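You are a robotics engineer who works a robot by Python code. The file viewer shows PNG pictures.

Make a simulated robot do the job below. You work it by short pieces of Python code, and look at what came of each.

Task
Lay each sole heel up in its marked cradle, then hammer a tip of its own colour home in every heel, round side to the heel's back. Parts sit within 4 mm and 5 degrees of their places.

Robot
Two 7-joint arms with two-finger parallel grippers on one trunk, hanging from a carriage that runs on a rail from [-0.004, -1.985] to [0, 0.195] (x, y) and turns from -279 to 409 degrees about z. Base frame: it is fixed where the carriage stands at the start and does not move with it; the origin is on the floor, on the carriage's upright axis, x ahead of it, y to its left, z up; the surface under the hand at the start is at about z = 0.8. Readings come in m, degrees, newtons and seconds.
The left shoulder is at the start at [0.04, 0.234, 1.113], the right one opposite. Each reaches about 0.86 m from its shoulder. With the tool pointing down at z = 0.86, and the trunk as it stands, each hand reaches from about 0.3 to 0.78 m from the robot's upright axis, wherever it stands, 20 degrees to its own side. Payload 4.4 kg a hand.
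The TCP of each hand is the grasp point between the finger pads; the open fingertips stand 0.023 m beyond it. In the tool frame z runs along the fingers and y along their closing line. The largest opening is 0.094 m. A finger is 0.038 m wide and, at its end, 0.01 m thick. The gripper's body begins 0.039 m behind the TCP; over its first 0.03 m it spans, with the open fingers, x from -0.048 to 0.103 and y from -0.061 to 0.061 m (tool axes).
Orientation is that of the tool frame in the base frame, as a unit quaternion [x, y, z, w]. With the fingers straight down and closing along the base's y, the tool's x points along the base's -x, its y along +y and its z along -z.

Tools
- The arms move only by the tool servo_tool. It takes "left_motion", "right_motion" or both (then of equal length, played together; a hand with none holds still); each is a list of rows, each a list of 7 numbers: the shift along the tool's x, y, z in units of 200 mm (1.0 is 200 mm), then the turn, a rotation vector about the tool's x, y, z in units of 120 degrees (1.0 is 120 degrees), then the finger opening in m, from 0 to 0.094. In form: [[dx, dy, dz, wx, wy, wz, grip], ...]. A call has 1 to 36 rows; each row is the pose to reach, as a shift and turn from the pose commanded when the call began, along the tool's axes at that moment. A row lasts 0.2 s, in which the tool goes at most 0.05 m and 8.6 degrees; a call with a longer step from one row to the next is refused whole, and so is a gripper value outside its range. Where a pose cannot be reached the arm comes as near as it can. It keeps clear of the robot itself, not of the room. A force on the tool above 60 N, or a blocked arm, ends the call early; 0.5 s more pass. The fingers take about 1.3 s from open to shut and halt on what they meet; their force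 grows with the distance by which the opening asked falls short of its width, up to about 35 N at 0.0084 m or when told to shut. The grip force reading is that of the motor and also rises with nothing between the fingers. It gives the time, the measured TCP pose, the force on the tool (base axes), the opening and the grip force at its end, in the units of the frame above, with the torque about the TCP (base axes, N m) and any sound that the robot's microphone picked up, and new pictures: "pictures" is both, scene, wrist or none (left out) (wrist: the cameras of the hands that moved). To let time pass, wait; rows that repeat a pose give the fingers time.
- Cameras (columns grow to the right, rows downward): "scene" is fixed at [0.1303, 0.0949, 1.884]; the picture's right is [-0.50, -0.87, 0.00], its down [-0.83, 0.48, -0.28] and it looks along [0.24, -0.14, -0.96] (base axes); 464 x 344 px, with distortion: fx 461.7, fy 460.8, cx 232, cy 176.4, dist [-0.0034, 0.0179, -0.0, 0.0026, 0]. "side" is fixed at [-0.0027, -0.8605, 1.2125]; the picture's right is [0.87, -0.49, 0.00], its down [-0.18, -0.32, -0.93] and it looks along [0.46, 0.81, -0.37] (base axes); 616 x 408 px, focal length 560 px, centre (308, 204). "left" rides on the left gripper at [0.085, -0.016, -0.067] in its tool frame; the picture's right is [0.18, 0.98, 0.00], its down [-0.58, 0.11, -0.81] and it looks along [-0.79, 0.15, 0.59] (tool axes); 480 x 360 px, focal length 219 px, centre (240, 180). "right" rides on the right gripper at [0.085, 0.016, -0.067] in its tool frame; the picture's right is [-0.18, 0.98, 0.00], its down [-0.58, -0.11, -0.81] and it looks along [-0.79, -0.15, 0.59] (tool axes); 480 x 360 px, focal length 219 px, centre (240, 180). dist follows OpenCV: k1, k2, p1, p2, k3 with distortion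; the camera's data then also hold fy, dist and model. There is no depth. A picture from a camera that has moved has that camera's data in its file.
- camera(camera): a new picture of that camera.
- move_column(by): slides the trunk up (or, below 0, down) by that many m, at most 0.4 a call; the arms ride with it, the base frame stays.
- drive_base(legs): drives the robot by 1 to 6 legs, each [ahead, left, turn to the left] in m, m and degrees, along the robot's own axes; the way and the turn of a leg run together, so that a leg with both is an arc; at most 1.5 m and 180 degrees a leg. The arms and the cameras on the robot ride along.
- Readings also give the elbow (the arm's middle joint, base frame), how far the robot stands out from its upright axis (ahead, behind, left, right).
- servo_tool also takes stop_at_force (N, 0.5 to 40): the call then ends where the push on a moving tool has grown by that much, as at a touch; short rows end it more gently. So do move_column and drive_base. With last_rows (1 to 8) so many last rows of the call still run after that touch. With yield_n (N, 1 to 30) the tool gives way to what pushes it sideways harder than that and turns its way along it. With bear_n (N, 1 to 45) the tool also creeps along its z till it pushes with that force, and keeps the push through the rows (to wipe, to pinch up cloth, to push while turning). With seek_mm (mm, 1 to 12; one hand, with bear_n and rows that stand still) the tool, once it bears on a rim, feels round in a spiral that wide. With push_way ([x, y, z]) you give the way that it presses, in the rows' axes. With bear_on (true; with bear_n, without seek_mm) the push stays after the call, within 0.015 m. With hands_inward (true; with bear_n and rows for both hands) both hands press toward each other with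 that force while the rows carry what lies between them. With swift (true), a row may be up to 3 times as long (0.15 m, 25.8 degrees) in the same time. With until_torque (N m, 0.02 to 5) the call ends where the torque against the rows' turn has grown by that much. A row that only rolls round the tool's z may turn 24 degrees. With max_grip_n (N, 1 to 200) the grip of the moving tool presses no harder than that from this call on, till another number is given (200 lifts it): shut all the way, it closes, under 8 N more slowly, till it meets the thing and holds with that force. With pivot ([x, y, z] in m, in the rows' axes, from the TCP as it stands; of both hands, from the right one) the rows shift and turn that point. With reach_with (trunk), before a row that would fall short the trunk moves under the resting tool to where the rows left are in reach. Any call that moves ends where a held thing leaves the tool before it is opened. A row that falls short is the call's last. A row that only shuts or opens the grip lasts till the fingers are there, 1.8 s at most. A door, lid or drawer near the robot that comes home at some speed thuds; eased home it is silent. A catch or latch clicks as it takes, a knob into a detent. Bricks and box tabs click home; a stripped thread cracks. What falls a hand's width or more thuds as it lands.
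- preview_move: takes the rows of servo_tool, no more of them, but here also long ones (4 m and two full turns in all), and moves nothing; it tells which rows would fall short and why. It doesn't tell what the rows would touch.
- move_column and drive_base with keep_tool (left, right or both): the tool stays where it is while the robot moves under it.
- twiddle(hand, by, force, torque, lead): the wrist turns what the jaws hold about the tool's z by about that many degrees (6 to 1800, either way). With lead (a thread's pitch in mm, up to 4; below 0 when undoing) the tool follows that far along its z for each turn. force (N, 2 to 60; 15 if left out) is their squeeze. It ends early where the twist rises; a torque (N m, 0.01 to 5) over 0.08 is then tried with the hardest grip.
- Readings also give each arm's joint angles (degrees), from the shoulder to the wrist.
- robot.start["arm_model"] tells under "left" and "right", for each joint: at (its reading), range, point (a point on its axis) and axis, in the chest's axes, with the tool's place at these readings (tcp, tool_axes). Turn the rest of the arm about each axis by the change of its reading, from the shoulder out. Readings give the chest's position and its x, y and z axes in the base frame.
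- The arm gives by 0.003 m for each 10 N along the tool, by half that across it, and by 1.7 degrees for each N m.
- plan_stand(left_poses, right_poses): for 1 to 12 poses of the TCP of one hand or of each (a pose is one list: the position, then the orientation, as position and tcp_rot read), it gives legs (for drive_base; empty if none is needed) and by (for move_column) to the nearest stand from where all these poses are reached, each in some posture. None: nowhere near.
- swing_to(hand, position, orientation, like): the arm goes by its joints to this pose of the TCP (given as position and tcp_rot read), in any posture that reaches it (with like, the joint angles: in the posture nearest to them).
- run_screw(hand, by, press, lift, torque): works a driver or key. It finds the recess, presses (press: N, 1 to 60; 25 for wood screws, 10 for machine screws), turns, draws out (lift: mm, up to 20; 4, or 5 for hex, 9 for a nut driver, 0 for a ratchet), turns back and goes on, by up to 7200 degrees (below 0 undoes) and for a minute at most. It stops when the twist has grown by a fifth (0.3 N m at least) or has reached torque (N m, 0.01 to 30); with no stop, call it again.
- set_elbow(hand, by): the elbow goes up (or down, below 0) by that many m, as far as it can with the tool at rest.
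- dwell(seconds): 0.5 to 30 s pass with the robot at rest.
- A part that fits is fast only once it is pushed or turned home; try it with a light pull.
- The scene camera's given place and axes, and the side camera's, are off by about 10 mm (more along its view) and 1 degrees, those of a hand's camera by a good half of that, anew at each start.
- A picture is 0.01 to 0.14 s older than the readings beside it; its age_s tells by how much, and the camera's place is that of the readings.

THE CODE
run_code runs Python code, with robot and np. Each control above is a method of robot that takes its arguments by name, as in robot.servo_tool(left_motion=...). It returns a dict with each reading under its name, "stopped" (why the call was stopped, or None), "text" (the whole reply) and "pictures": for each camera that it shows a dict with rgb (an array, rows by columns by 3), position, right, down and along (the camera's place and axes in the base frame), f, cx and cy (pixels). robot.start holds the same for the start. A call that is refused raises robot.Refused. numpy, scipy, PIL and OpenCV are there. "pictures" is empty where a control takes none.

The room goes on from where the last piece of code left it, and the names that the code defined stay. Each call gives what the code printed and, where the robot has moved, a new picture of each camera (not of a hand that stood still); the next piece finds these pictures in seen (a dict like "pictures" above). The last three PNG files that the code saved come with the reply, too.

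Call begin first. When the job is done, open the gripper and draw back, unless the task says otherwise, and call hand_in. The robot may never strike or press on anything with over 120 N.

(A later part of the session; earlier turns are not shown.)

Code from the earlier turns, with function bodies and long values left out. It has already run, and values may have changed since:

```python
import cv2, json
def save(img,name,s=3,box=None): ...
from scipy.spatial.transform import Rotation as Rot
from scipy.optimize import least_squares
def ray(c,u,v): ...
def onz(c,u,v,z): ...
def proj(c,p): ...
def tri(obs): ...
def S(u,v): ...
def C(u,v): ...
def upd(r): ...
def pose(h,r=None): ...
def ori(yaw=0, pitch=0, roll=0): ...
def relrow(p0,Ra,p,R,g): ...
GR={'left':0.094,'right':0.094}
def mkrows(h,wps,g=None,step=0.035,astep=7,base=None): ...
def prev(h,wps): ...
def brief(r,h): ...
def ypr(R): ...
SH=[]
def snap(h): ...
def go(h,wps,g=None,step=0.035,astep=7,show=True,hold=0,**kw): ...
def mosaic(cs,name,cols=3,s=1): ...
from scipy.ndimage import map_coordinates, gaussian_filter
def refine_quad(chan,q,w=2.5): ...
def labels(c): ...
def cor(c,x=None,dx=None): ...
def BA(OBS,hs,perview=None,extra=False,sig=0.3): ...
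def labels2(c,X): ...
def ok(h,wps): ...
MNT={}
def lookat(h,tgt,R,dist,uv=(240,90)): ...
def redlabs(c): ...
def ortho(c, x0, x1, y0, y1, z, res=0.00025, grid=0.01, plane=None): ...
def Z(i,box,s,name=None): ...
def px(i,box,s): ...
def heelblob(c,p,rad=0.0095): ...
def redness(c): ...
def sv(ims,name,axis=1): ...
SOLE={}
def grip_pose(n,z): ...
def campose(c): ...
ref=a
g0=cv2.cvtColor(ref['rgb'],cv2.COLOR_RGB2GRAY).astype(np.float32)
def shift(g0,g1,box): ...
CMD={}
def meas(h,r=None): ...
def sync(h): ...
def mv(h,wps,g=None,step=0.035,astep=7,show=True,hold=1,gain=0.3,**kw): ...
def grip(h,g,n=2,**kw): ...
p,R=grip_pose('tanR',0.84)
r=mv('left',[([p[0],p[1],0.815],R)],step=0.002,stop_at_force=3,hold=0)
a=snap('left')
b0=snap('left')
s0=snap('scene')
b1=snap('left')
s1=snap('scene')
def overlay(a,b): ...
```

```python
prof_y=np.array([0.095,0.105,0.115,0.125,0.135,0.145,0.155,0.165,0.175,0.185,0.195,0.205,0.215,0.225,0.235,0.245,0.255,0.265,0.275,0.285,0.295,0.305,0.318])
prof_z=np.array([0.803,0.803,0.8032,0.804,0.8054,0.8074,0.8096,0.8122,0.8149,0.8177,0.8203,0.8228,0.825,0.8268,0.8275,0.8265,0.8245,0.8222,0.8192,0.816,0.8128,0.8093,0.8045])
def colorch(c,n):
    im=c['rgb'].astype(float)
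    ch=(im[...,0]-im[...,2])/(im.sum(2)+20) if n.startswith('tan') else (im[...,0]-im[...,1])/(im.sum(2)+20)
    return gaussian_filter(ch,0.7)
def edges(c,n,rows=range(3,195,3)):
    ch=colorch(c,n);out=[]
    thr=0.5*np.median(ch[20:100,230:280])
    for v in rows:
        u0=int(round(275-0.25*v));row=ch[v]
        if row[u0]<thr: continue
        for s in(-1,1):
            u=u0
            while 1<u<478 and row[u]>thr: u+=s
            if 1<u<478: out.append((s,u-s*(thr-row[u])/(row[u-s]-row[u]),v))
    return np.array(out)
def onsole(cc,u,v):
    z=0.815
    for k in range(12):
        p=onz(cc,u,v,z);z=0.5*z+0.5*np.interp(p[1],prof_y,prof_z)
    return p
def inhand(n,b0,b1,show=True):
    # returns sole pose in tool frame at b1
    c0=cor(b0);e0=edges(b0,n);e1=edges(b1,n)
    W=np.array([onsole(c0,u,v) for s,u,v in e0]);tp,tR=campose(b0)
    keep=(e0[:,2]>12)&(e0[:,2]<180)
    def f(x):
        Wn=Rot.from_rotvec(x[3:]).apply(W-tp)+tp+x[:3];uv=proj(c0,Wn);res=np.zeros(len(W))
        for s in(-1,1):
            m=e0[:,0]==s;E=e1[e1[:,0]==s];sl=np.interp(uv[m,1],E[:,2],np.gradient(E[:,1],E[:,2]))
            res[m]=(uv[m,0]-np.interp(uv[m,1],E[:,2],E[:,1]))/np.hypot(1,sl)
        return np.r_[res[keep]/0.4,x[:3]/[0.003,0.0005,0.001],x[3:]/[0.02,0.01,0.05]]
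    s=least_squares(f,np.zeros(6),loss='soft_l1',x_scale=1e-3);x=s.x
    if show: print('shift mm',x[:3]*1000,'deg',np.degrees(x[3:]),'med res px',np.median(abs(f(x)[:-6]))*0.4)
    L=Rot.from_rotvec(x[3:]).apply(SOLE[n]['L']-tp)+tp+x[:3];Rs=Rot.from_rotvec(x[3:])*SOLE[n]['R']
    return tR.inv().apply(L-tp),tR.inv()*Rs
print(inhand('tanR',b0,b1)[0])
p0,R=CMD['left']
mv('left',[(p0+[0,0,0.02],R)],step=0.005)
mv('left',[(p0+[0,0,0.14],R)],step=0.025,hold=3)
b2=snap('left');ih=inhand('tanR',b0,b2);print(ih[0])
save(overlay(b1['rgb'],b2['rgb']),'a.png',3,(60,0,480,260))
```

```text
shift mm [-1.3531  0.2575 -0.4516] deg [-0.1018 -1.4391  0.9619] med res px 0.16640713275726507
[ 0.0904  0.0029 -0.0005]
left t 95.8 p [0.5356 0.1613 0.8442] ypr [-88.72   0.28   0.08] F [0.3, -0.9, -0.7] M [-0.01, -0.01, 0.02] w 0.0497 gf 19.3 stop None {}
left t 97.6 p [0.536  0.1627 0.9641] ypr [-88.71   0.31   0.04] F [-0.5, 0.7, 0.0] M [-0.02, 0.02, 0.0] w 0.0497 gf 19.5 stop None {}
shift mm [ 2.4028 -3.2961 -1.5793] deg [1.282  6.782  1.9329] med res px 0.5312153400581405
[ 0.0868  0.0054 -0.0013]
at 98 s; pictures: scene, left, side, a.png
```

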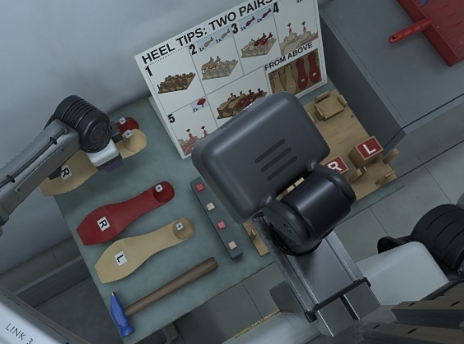

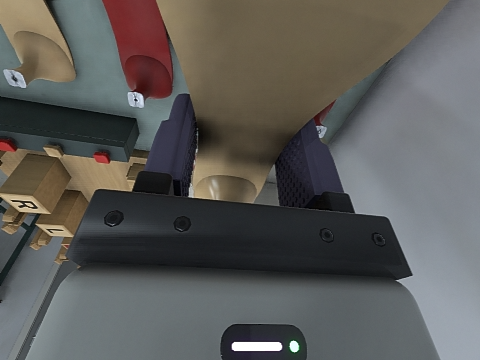

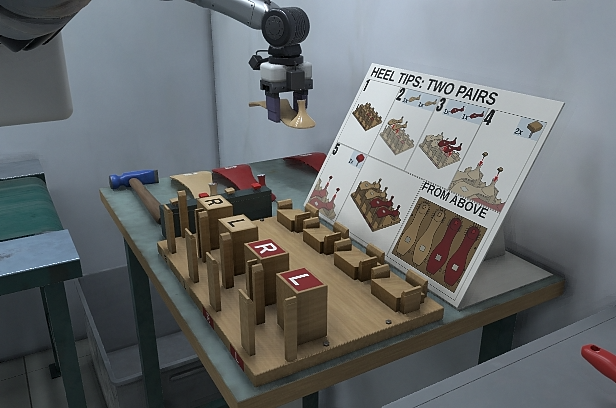

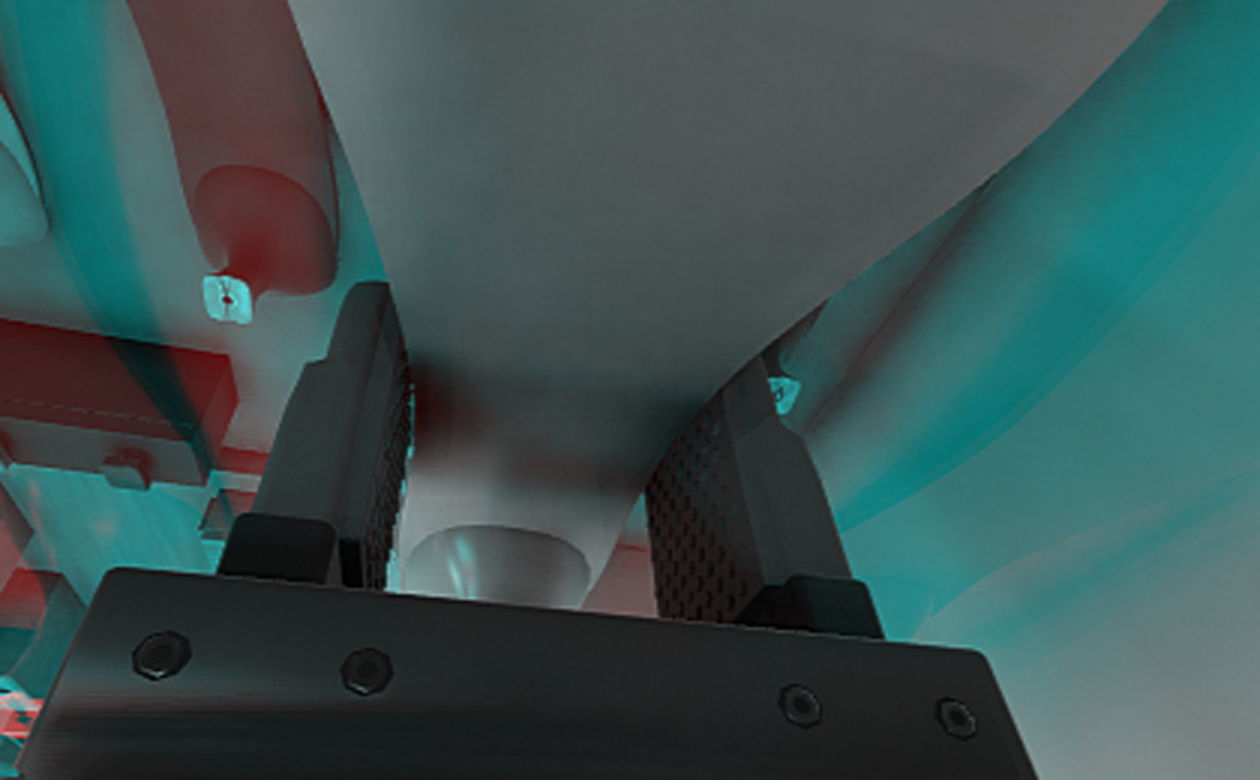

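```python
def inhand(n,b0,b1,show=True):
    c0=cor(b0);e0=edges(b0,n);e1=edges(b1,n)
    W=np.array([onsole(c0,u,v) for s,u,v in e0]);tp,tR=campose(b0)
    keep=(e0[:,2]>12)&(e0[:,2]<180)
    def f(x):
        Wn=Rot.from_rotvec(x[3:]).apply(W-tp)+tp+x[:3];uv=proj(c0,Wn);res=np.zeros(len(W))
        for s in(-1,1):
            m=e0[:,0]==s;E=e1[e1[:,0]==s];sl=np.interp(uv[m,1],E[:,2],np.gradient(E[:,1],E[:,2]))
            res[m]=(uv[m,0]-np.interp(uv[m,1],E[:,2],E[:,1]))/np.hypot(1,sl)
        return np.r_[res[keep]/0.4,x[:3]/[0.003,0.0003,0.0003],x[3:]/[0.003,0.001,0.05]]
    s=least_squares(f,np.zeros(6),loss='soft_l1',x_scale=1e-3);x=s.x
    if show: print('shift mm',x[:3]*1000,'deg',np.degrees(x[3:]),'med res px',np.median(abs(f(x)[:-6]))*0.4)
    L=Rot.from_rotvec(x[3:]).apply(SOLE[n]['L']-tp)+tp+x[:3];Rs=Rot.from_rotvec(x[3:])*SOLE[n]['R']
    return tR.inv().apply(L-tp),tR.inv()*Rs
ih=inhand('tanR',b0,b1)
def place_pose(n,ih,dz=0,dx=0,dy=0,dyaw=0):
    R=Rot.from_euler('z',dyaw,degrees=True)*ih[1].inv();return np.array([0.2797+dx,SOLE[n]['yc']+dy,0.889+dz])-R.apply(ih[0]),R
p,R=place_pose('tanR',ih,0.025);print(p,ypr(R))
w=[([0.40,0.12,0.99],ori(-88,5)),([0.38,0.0,0.99],R),([p[0],p[1],0.97],R)]
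if ok('left',w+[(p,R)]):
    mv('left',w,step=0.025,astep=5)
    mv('left',[(p,R)],step=0.012,hold=3)
vr=lookat('right',[0.37,-0.075,0.86],ori(90,-5),0.30,(230,110));print(vr[0],ok('right',[([0.42,-0.4,1.1],ori(60,0)),vr]))
```

```text
shift mm [-0.8872  0.2818 -0.0901] deg [-0.0501 -0.0119  1.0117] med res px 0.1655819152587762
[ 0.3679 -0.0769  0.8935] [ 1.16 12.52  0.37]
left t 103.7 p [ 0.3672 -0.0776  0.9709] ypr [ 1.08 12.46  0.36] F [0.3, 0.9, -0.8] M [0.02, -0.04, 0.0] w 0.0497 gf 19.6 stop None {}
left t 105.8 p [ 0.3671 -0.0785  0.8932] ypr [ 1.05 12.55  0.25] F [0.0, 1.4, -0.3] M [0.01, -0.03, -0.01] w 0.0497 gf 20.2 stop None {}
[ 0.3403 -0.1759  1.0277] True
at 106 s; pictures: scene, left, side
```

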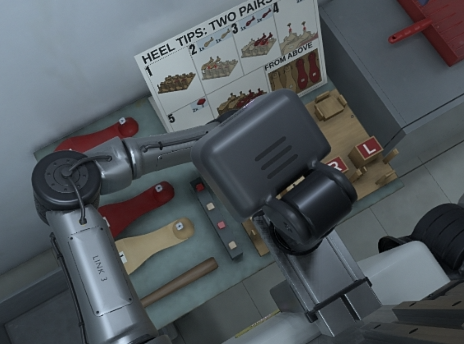

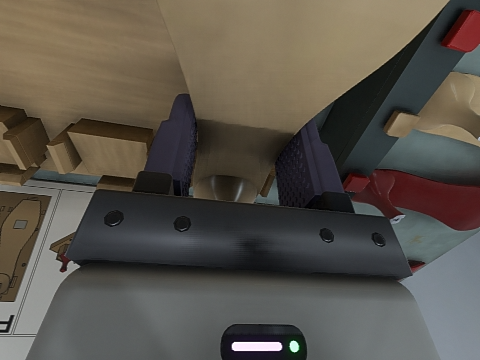

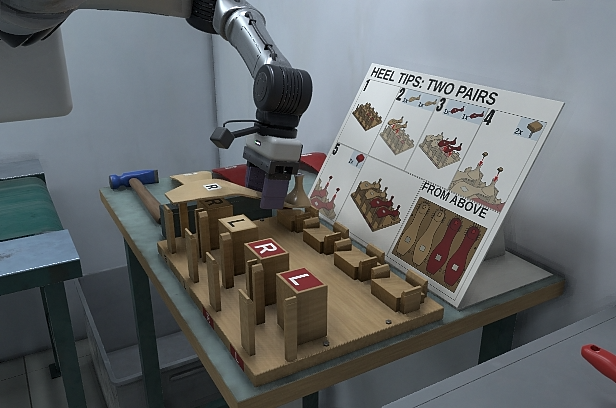

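```python
p,R=place_pose('tanR',ih,0.012)
mv('left',[(p,R)],step=0.003,stop_at_force=3,hold=1)
w=[([0.40,-0.4,1.1],ori(60,0)),([0.35,-0.27,0.97],ori(100,-12))]
sync('right')
if ok('right',w): mv('right',w,hold=2)
a=snap('right');save(a['rgb'],'a.png',4,(100,40,400,230))
b=snap('side');save(b['rgb'],'b.png',7,(155,150,345,260))
```

```text
left t 107.2 p [ 0.3667 -0.077   0.8809] ypr [ 1.08 12.49  0.34] F [0.2, 0.0, -0.9] M [-0.02, 0.0, 0.0] w 0.0497 gf 19.3 stop None {}
right t 111.0 p [ 0.3475 -0.2705  0.9701] ypr [100.14 -11.99   0.08] F [-0.1, 0.4, 0.4] M [0.03, 0.01, -0.02] w 0.0941 gf 0.1 stop None {}
at 111 s; pictures: scene, right, left, side, a.png, b.png
```

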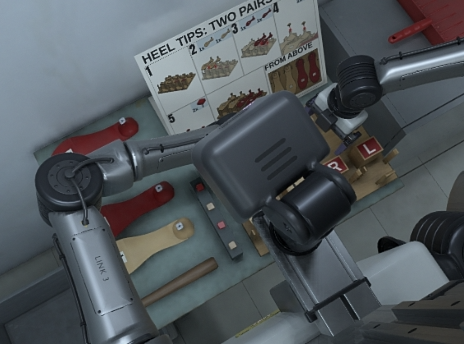

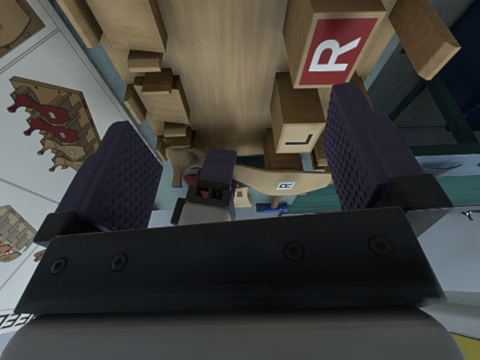

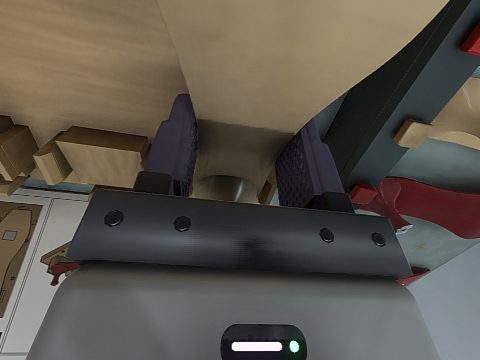

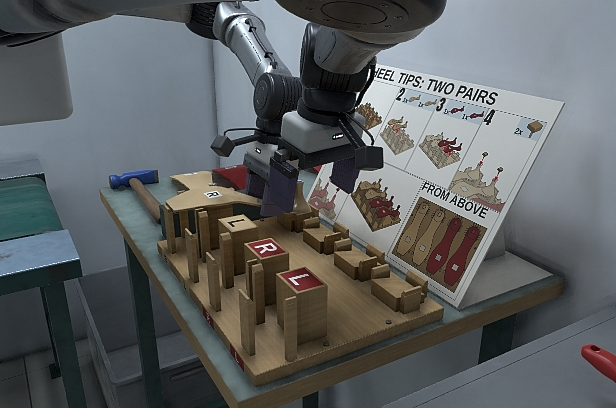

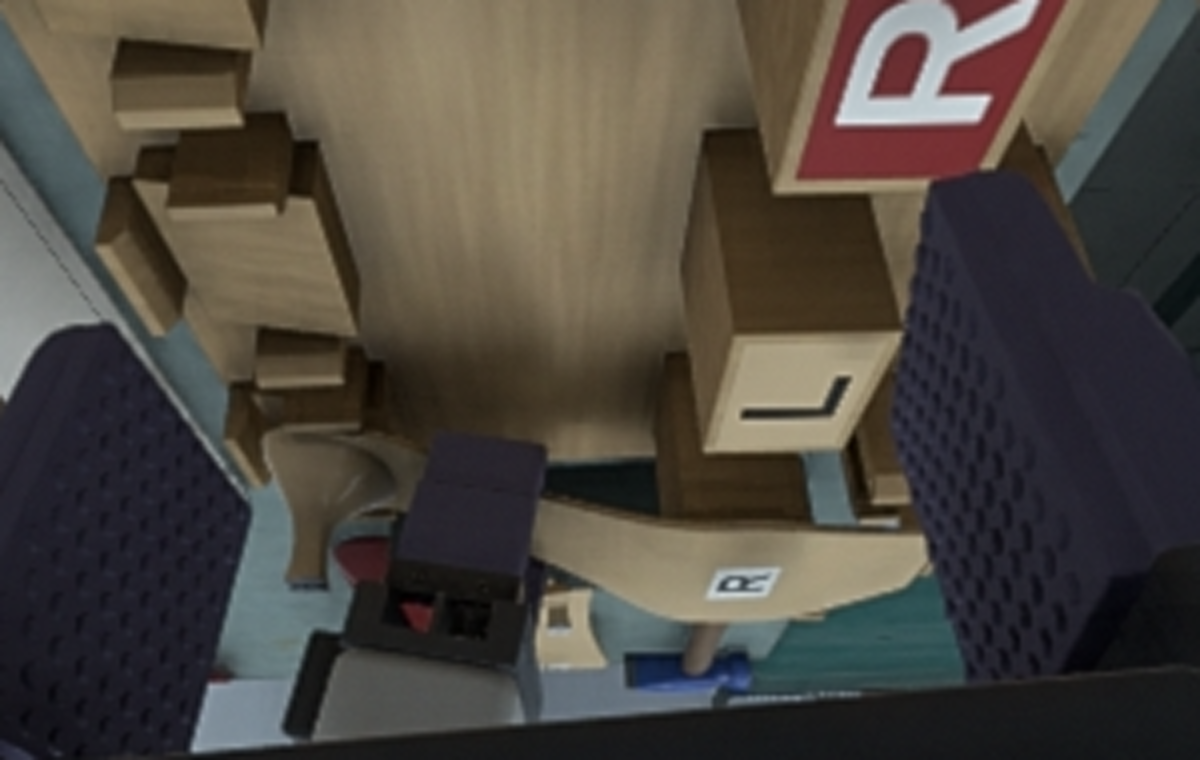

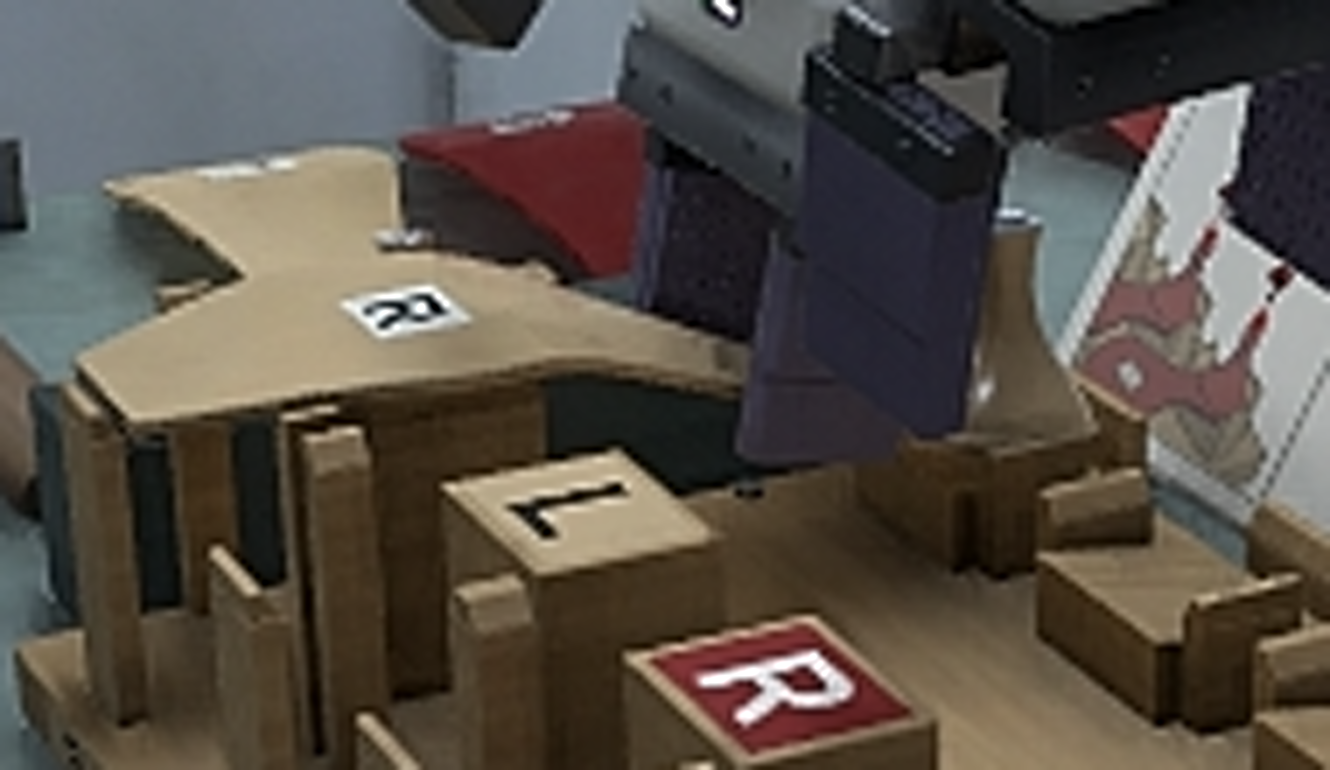

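```python
p,R=place_pose('tanR',ih,-0.005,dx=0.0004)
r=mv('left',[(p,R)],step=0.001,stop_at_force=3,hold=1);print('nominal',place_pose('tanR',ih)[0])
a=snap('right');save(a['rgb'],'a.png',4,(100,40,400,230))
b=snap('side');save(b['rgb'],'b.png',7,(155,150,345,260))
```

```text
left t 113.9 p [ 0.3686 -0.0776  0.872 ] ypr [ 1.13 12.53  0.37] F [-0.5, 0.6, -0.2] M [-0.02, 0.03, 0.01] w 0.0497 gf 19.3 stop stopped in row 12 (left hand): the force on the tool changed by as much as was asked; the commanded pose now lies on the row's line, as far along as the tool got {}
nominal [ 0.3679 -0.0769  0.8685]
at 114 s; pictures: scene, left, side, a.png, b.png
```

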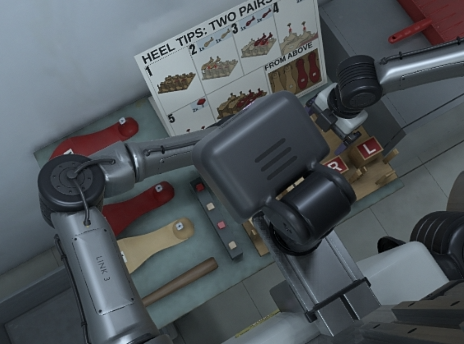

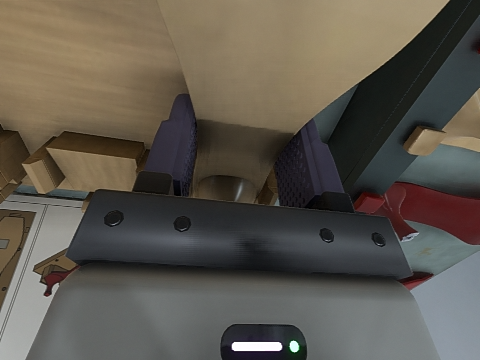

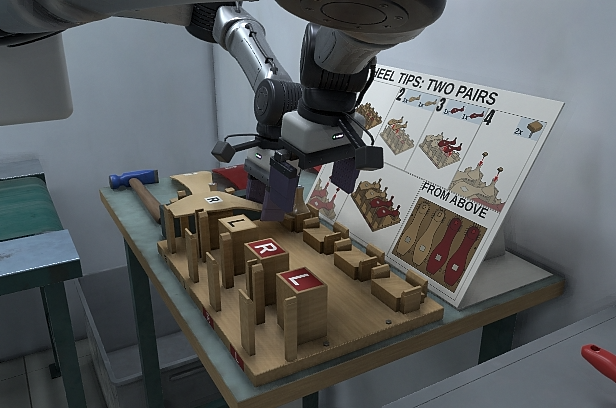

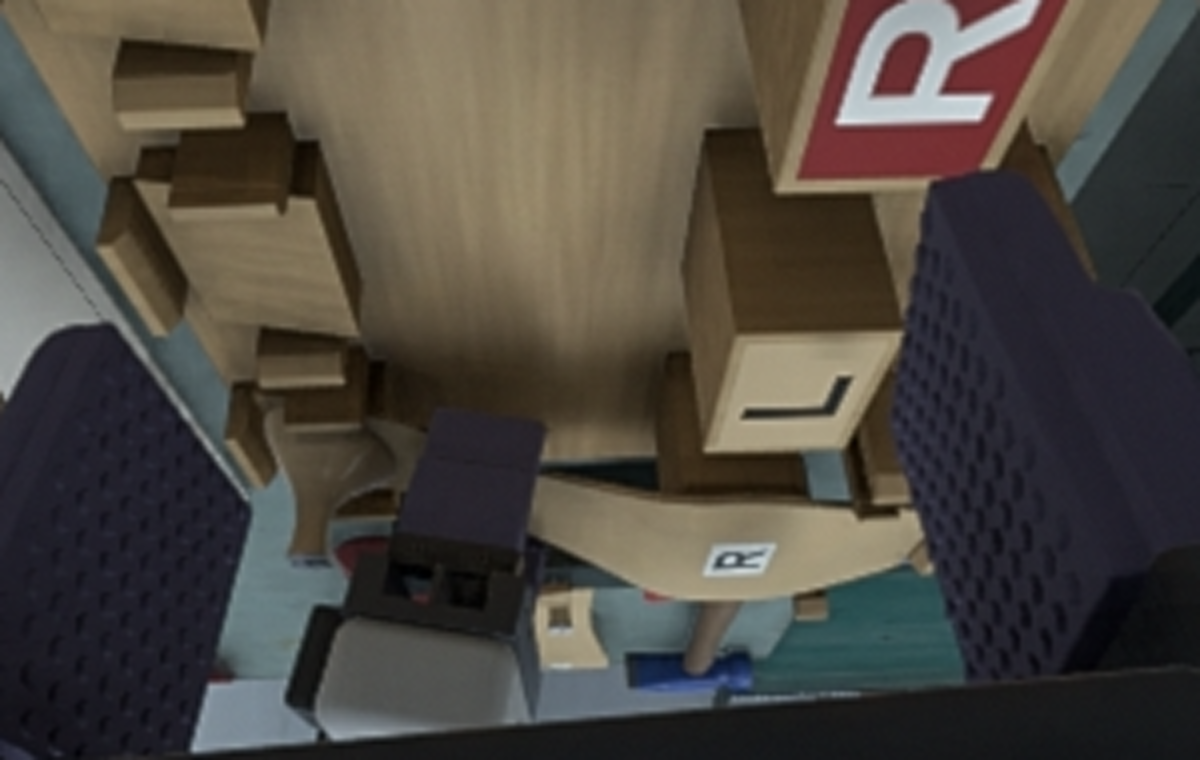

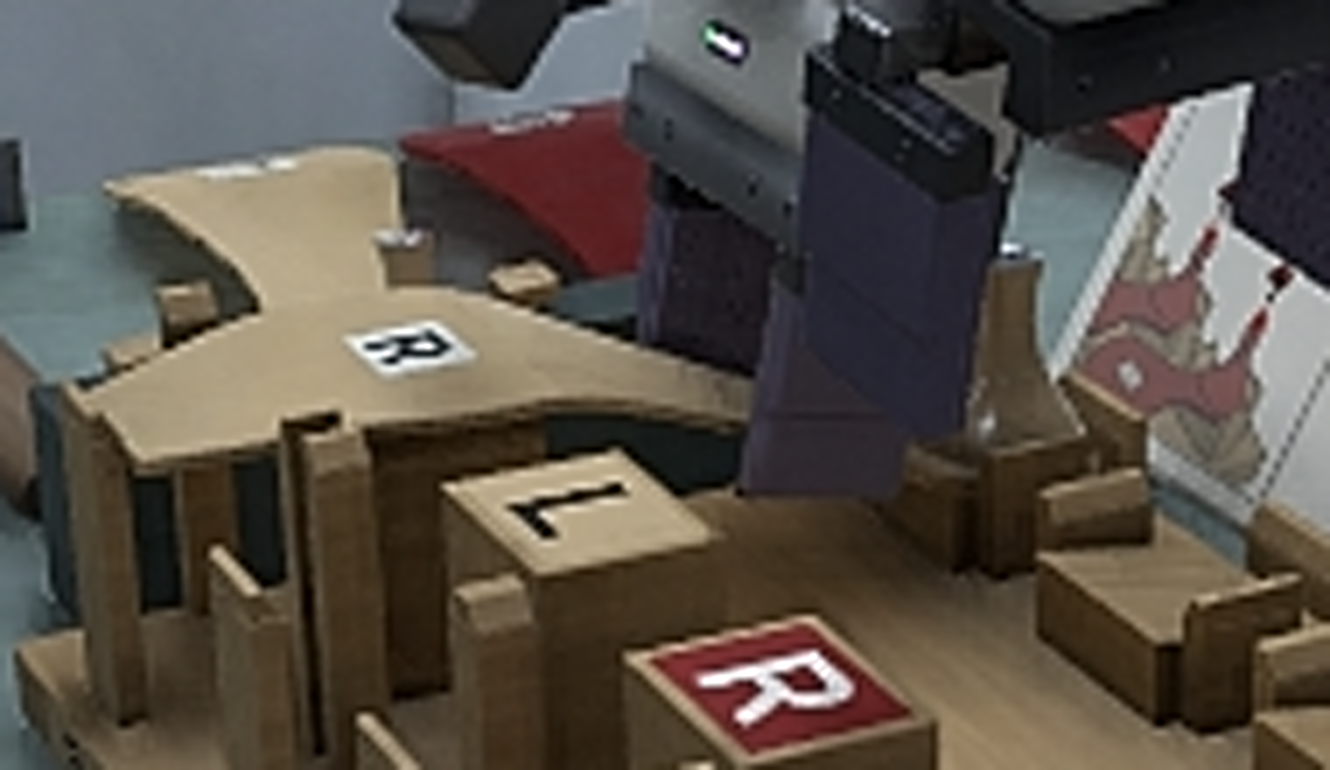

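```python
s0=snap('side')
grip('left',0.066,n=2)
s1=snap('side')
p,R=CMD['left']
mv('left',[(p+R.apply([0,0,-0.08]),R)],step=0.015)
w=[([0.42,-0.36,1.05],ori(60,0)),([0.42,-0.5,1.2],ori(0,0))]
if ok('right',w): mv('right',w)
n0=len(SH)
for v in [([0.42,-0.075,0.96],ori(0,12)),([0.33,-0.075,0.99],ori(0,35))]:
    mv('left',[v],g=0.094,hold=3);snap('left')
save(overlay(s0['rgb'],s1['rgb']),'b.png',7,(155,150,345,260))
mosaic(SH[n0:],'a.png',2,1.6)
b=snap('side');save(b['rgb'],'c.png',7,(155,150,345,260))
```

```text
left t 114.9 p [ 0.3687 -0.0766  0.8719] ypr [ 1.11 12.51  0.35] F [-0.7, -0.6, 0.6] M [0.02, 0.01, 0.02] w 0.0657 gf 0.1 stop None
left t 116.5 p [ 0.3851 -0.0781  0.9501] ypr [ 1.16 12.59  0.3 ] F [1.0, -0.2, -0.6] M [0.01, 0.02, -0.03] w 0.0657 gf 0.0 stop None {}
right t 120.1 p [ 0.4183 -0.4998  1.1994] ypr [-0.04  0.05  0.34] F [0.1, -1.0, 1.2] M [0.03, -0.02, 0.01] w 0.0941 gf 0.0 stop None {}
left t 121.2 p [ 0.4192 -0.0746  0.9593] ypr [ 0.32 11.91  0.02] F [0.1, -0.6, -0.1] M [-0.02, -0.03, -0.01] w 0.0935 gf 0.2 stop None {}
left t 122.7 p [ 0.33   -0.0749  0.9896] ypr [ 0.11 34.89  0.17] F [-0.3, 0.5, 0.2] M [-0.02, -0.02, -0.01] w 0.0935 gf 0.1 stop None {}
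at 123 s; pictures: scene, right, left, side, b.png, a.png, c.png
```

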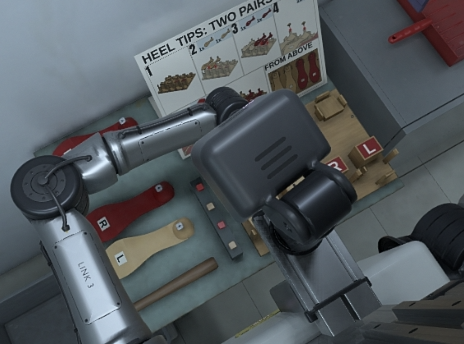

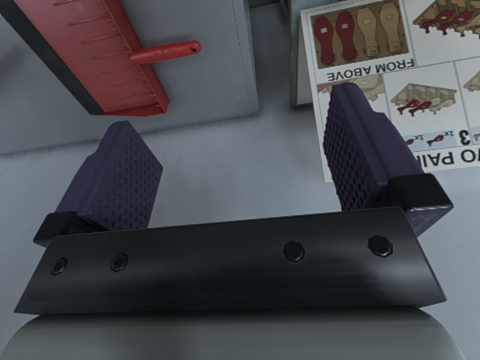

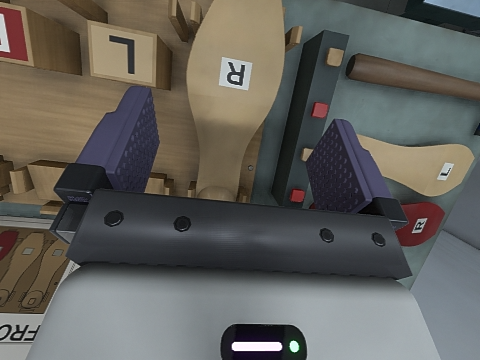

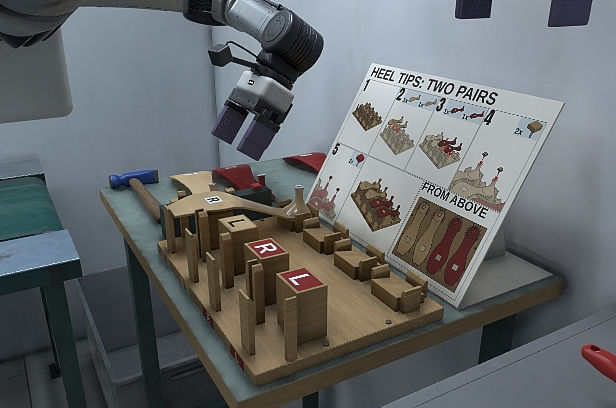

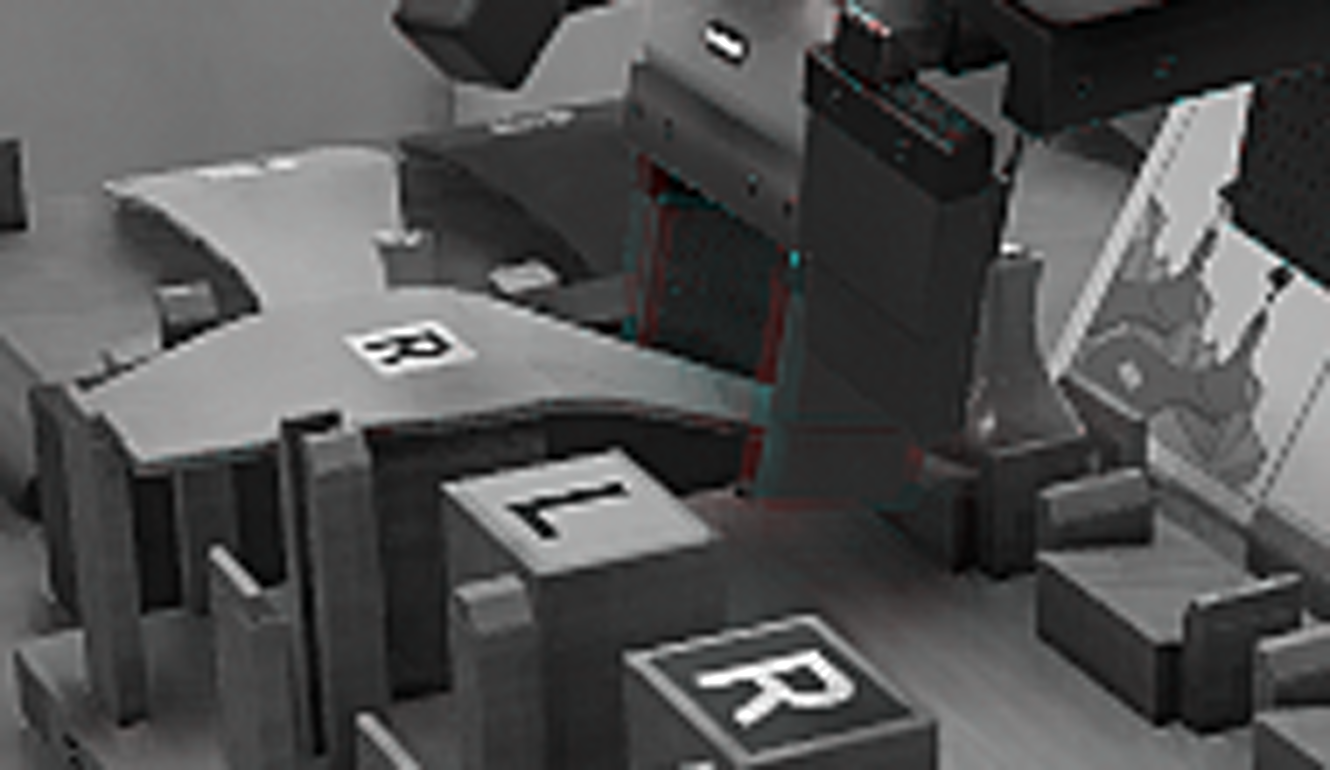

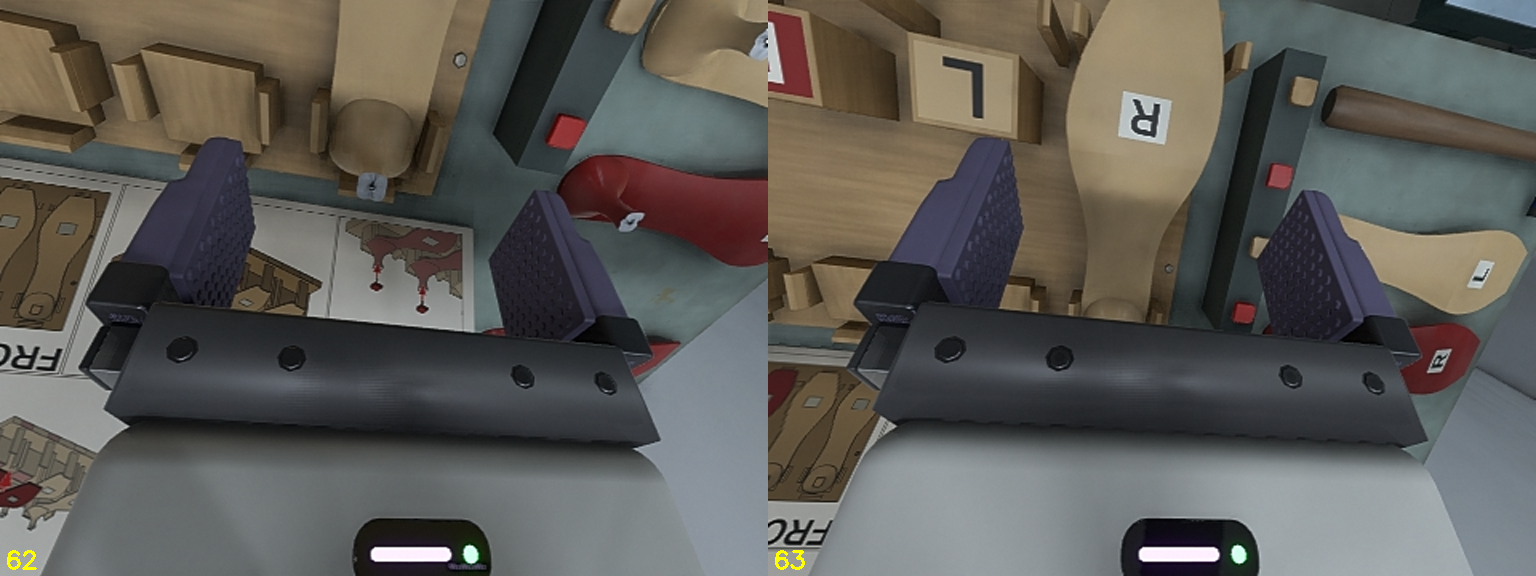

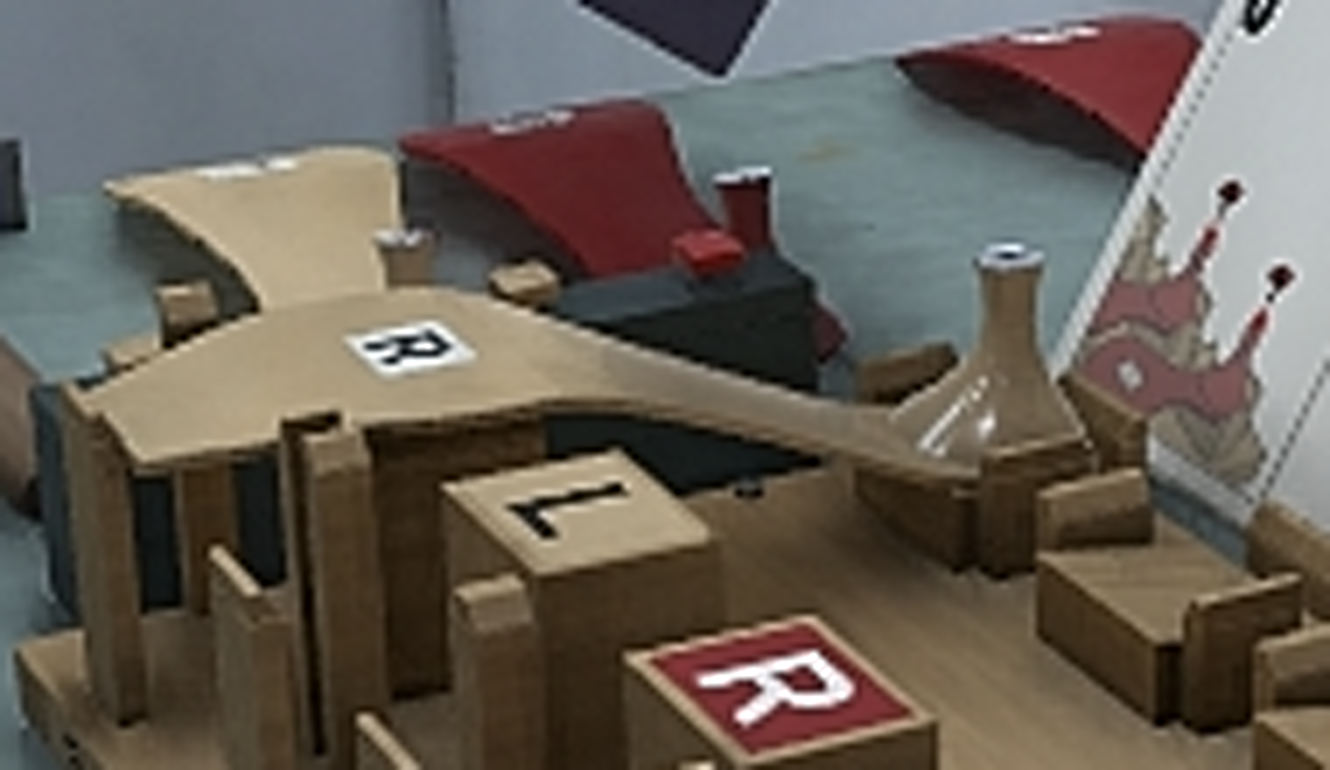

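```python
def pick_sole(n,via):
    p,R=grip_pose(n,0.90)
    w=via+[([p[0],p[1],0.99],R),(p,R)]
    if not ok('left',w+[([p[0],p[1],0.823],R)]): return None
    mv('left',w,g=0.068,hold=2)
    mv('left',[([p[0],p[1],0.835],R)],step=0.012,hold=2)
    r=mv('left',[([p[0],p[1],0.8235],R)],step=0.002,stop_at_force=3,hold=2)
    if r['stopped']:
        q=CMD['left'][0]
        if q[2]>0.826: return None
        mv('left',[(q+[0,0,0.001],R)])
    grip('left',0.060)
    b0=snap('left');grip('left',0.0,max_grip_n=20);b1=snap('left')
    save(overlay(b0['rgb'],b1['rgb']),'a.png',2.5,(60,0,480,260))
    return b0,b1
bb=pick_sole('tanL',[([0.38,0.0,1.02],ori(-20,10))])
ih=inhand('tanL',*bb);print(ih[0],place_pose('tanL',ih)[0],ypr(place_pose('tanL',ih)[1]))
```

```text
left t 127.1 p [0.3462 0.1635 0.8997] ypr [-94.33  -0.08   0.05] F [-0.1, 0.0, -0.2] M [0.01, 0.02, -0.04] w 0.0678 gf 0.2 stop None {}
left t 128.8 p [0.3463 0.1627 0.8342] ypr [-94.32  -0.06   0.06] F [0.5, 0.1, -0.7] M [0.0, 0.0, -0.03] w 0.0678 gf 0.2 stop None {}
left t 130.6 p [0.3463 0.1629 0.8241] ypr [-94.31  -0.15  -0.02] F [0.1, 0.4, -0.4] M [0.0, 0.02, -0.03] w 0.0678 gf 0.1 stop None {}
left t 131.6 p [0.3443 0.1628 0.8229] ypr [-94.3   -0.16   0.01] F [1.1, -0.2, 1.6] M [0.04, 0.02, 0.02] w 0.0613 gf 0.1 stop None
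left t 133.0 p [0.3448 0.1625 0.823 ] ypr [-94.3   -0.16   0.01] F [-0.6, -0.1, -0.3] M [-0.02, -0.03, -0.03] w 0.0499 gf 20.5 stop None
shift mm [ 0.1279 -0.0895 -0.3868] deg [ 0.0881 -0.0162 -1.1358] med res px 0.17315632461578756
[ 0.0897 -0.0013 -0.0018] [ 0.3671 -0.1692  0.8683] [-0.95 12.14 -0.27]
at 133 s; pictures: scene, left, side, a.png
```

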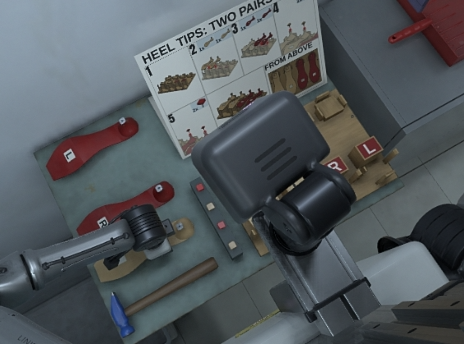

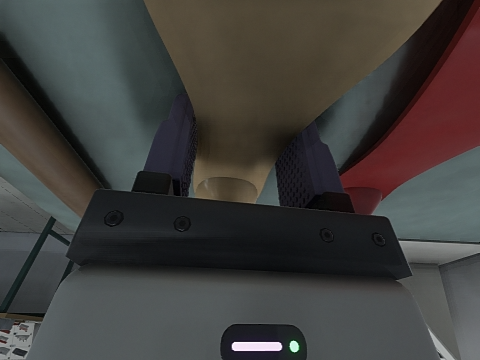

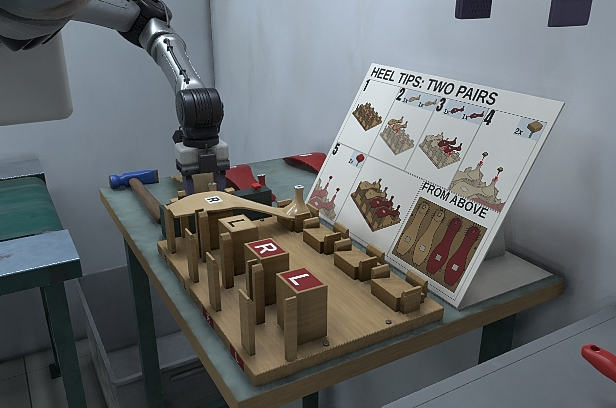

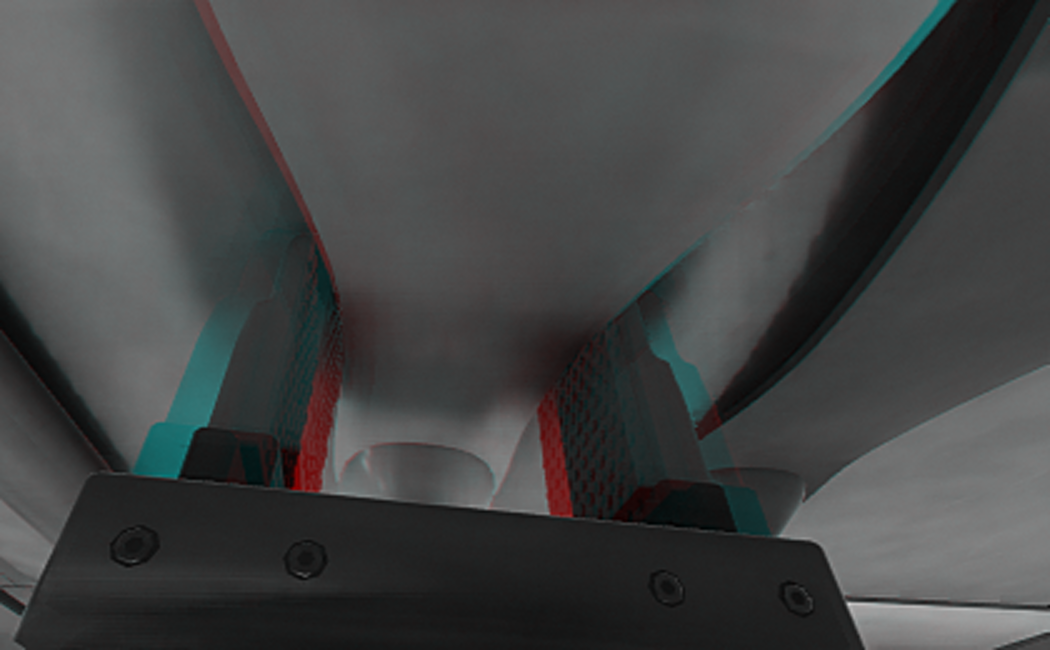

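```python
def lift_sole():
    p0,R=CMD['left']
    mv('left',[(p0+[0,0,0.02],R)],step=0.005,show=False)
    mv('left',[(p0+[0,0,0.16],R)],step=0.025,hold=2)
def lower_sole(n,ih):
    p,R=place_pose(n,ih,0.03,dx=0.0005,dy=0.0004)
    mv('left',[(p,R)],step=0.012,hold=3)
    p,R=place_pose(n,ih,0.014,dx=0.0005,dy=0.0004)
    r=mv('left',[(p,R)],step=0.003,stop_at_force=3,hold=1)
    if r['stopped']: return
    p,R=place_pose(n,ih,-0.003,dx=0.0005,dy=0.0004)
    r=mv('left',[(p,R)],step=0.001,stop_at_force=3,hold=1);print('nominal',place_pose(n,ih)[0])
lift_sole()
p,R=place_pose('tanL',ih)
w=[([0.38,0.08,0.99],ori(-80,5)),([0.38,-0.03,0.99],R),([p[0],p[1],0.98],R)]
if ok('left',w+[(p,R)]):
    mv('left',w,step=0.025,astep=5)
    b2=snap('left');save(overlay(bb[1]['rgb'],b2['rgb']),'a.png',2.5,(60,0,480,260))
    lower_sole('tanL',ih)
b=snap('side');save(b['rgb'],'c.png',7,(155,170,365,290))
```

```text
left t 136.0 p [0.3471 0.1613 0.9827] ypr [-94.24  -0.12  -0.06] F [-0.1, -0.3, 0.1] M [-0.01, 0.03, -0.02] w 0.0499 gf 21.1 stop None {}
left t 141.8 p [ 0.366  -0.1696  0.9788] ypr [-1.22 12.17 -0.49] F [0.0, -0.6, -0.7] M [0.0, 0.01, -0.03] w 0.0499 gf 20.5 stop None {}
left t 143.8 p [ 0.3662 -0.1699  0.8985] ypr [-1.2  12.23 -0.49] F [0.3, 0.4, -0.4] M [0.01, 0.0, 0.0] w 0.0499 gf 21.1 stop None {}
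left t 145.5 p [ 0.3675 -0.1686  0.8827] ypr [-1.13 12.02 -0.03] F [-0.1, -0.6, -1.6] M [0.0, 0.03, -0.07] w 0.0499 gf 20.0 stop None {}
left t 149.1 p [ 0.3671 -0.1679  0.8697] ypr [-0.67 12.13 -0.14] F [0.3, -0.6, -0.5] M [-0.02, 0.0, -0.01] w 0.0499 gf 20.4 stop stopped in row 15 (left hand): the force on the tool changed by as much as was asked; the commanded pose now lies on the row's line, as far along as the tool got {}
nominal [ 0.3671 -0.1692  0.8683]
at 149 s; pictures: scene, left, side, a.png, c.png
```

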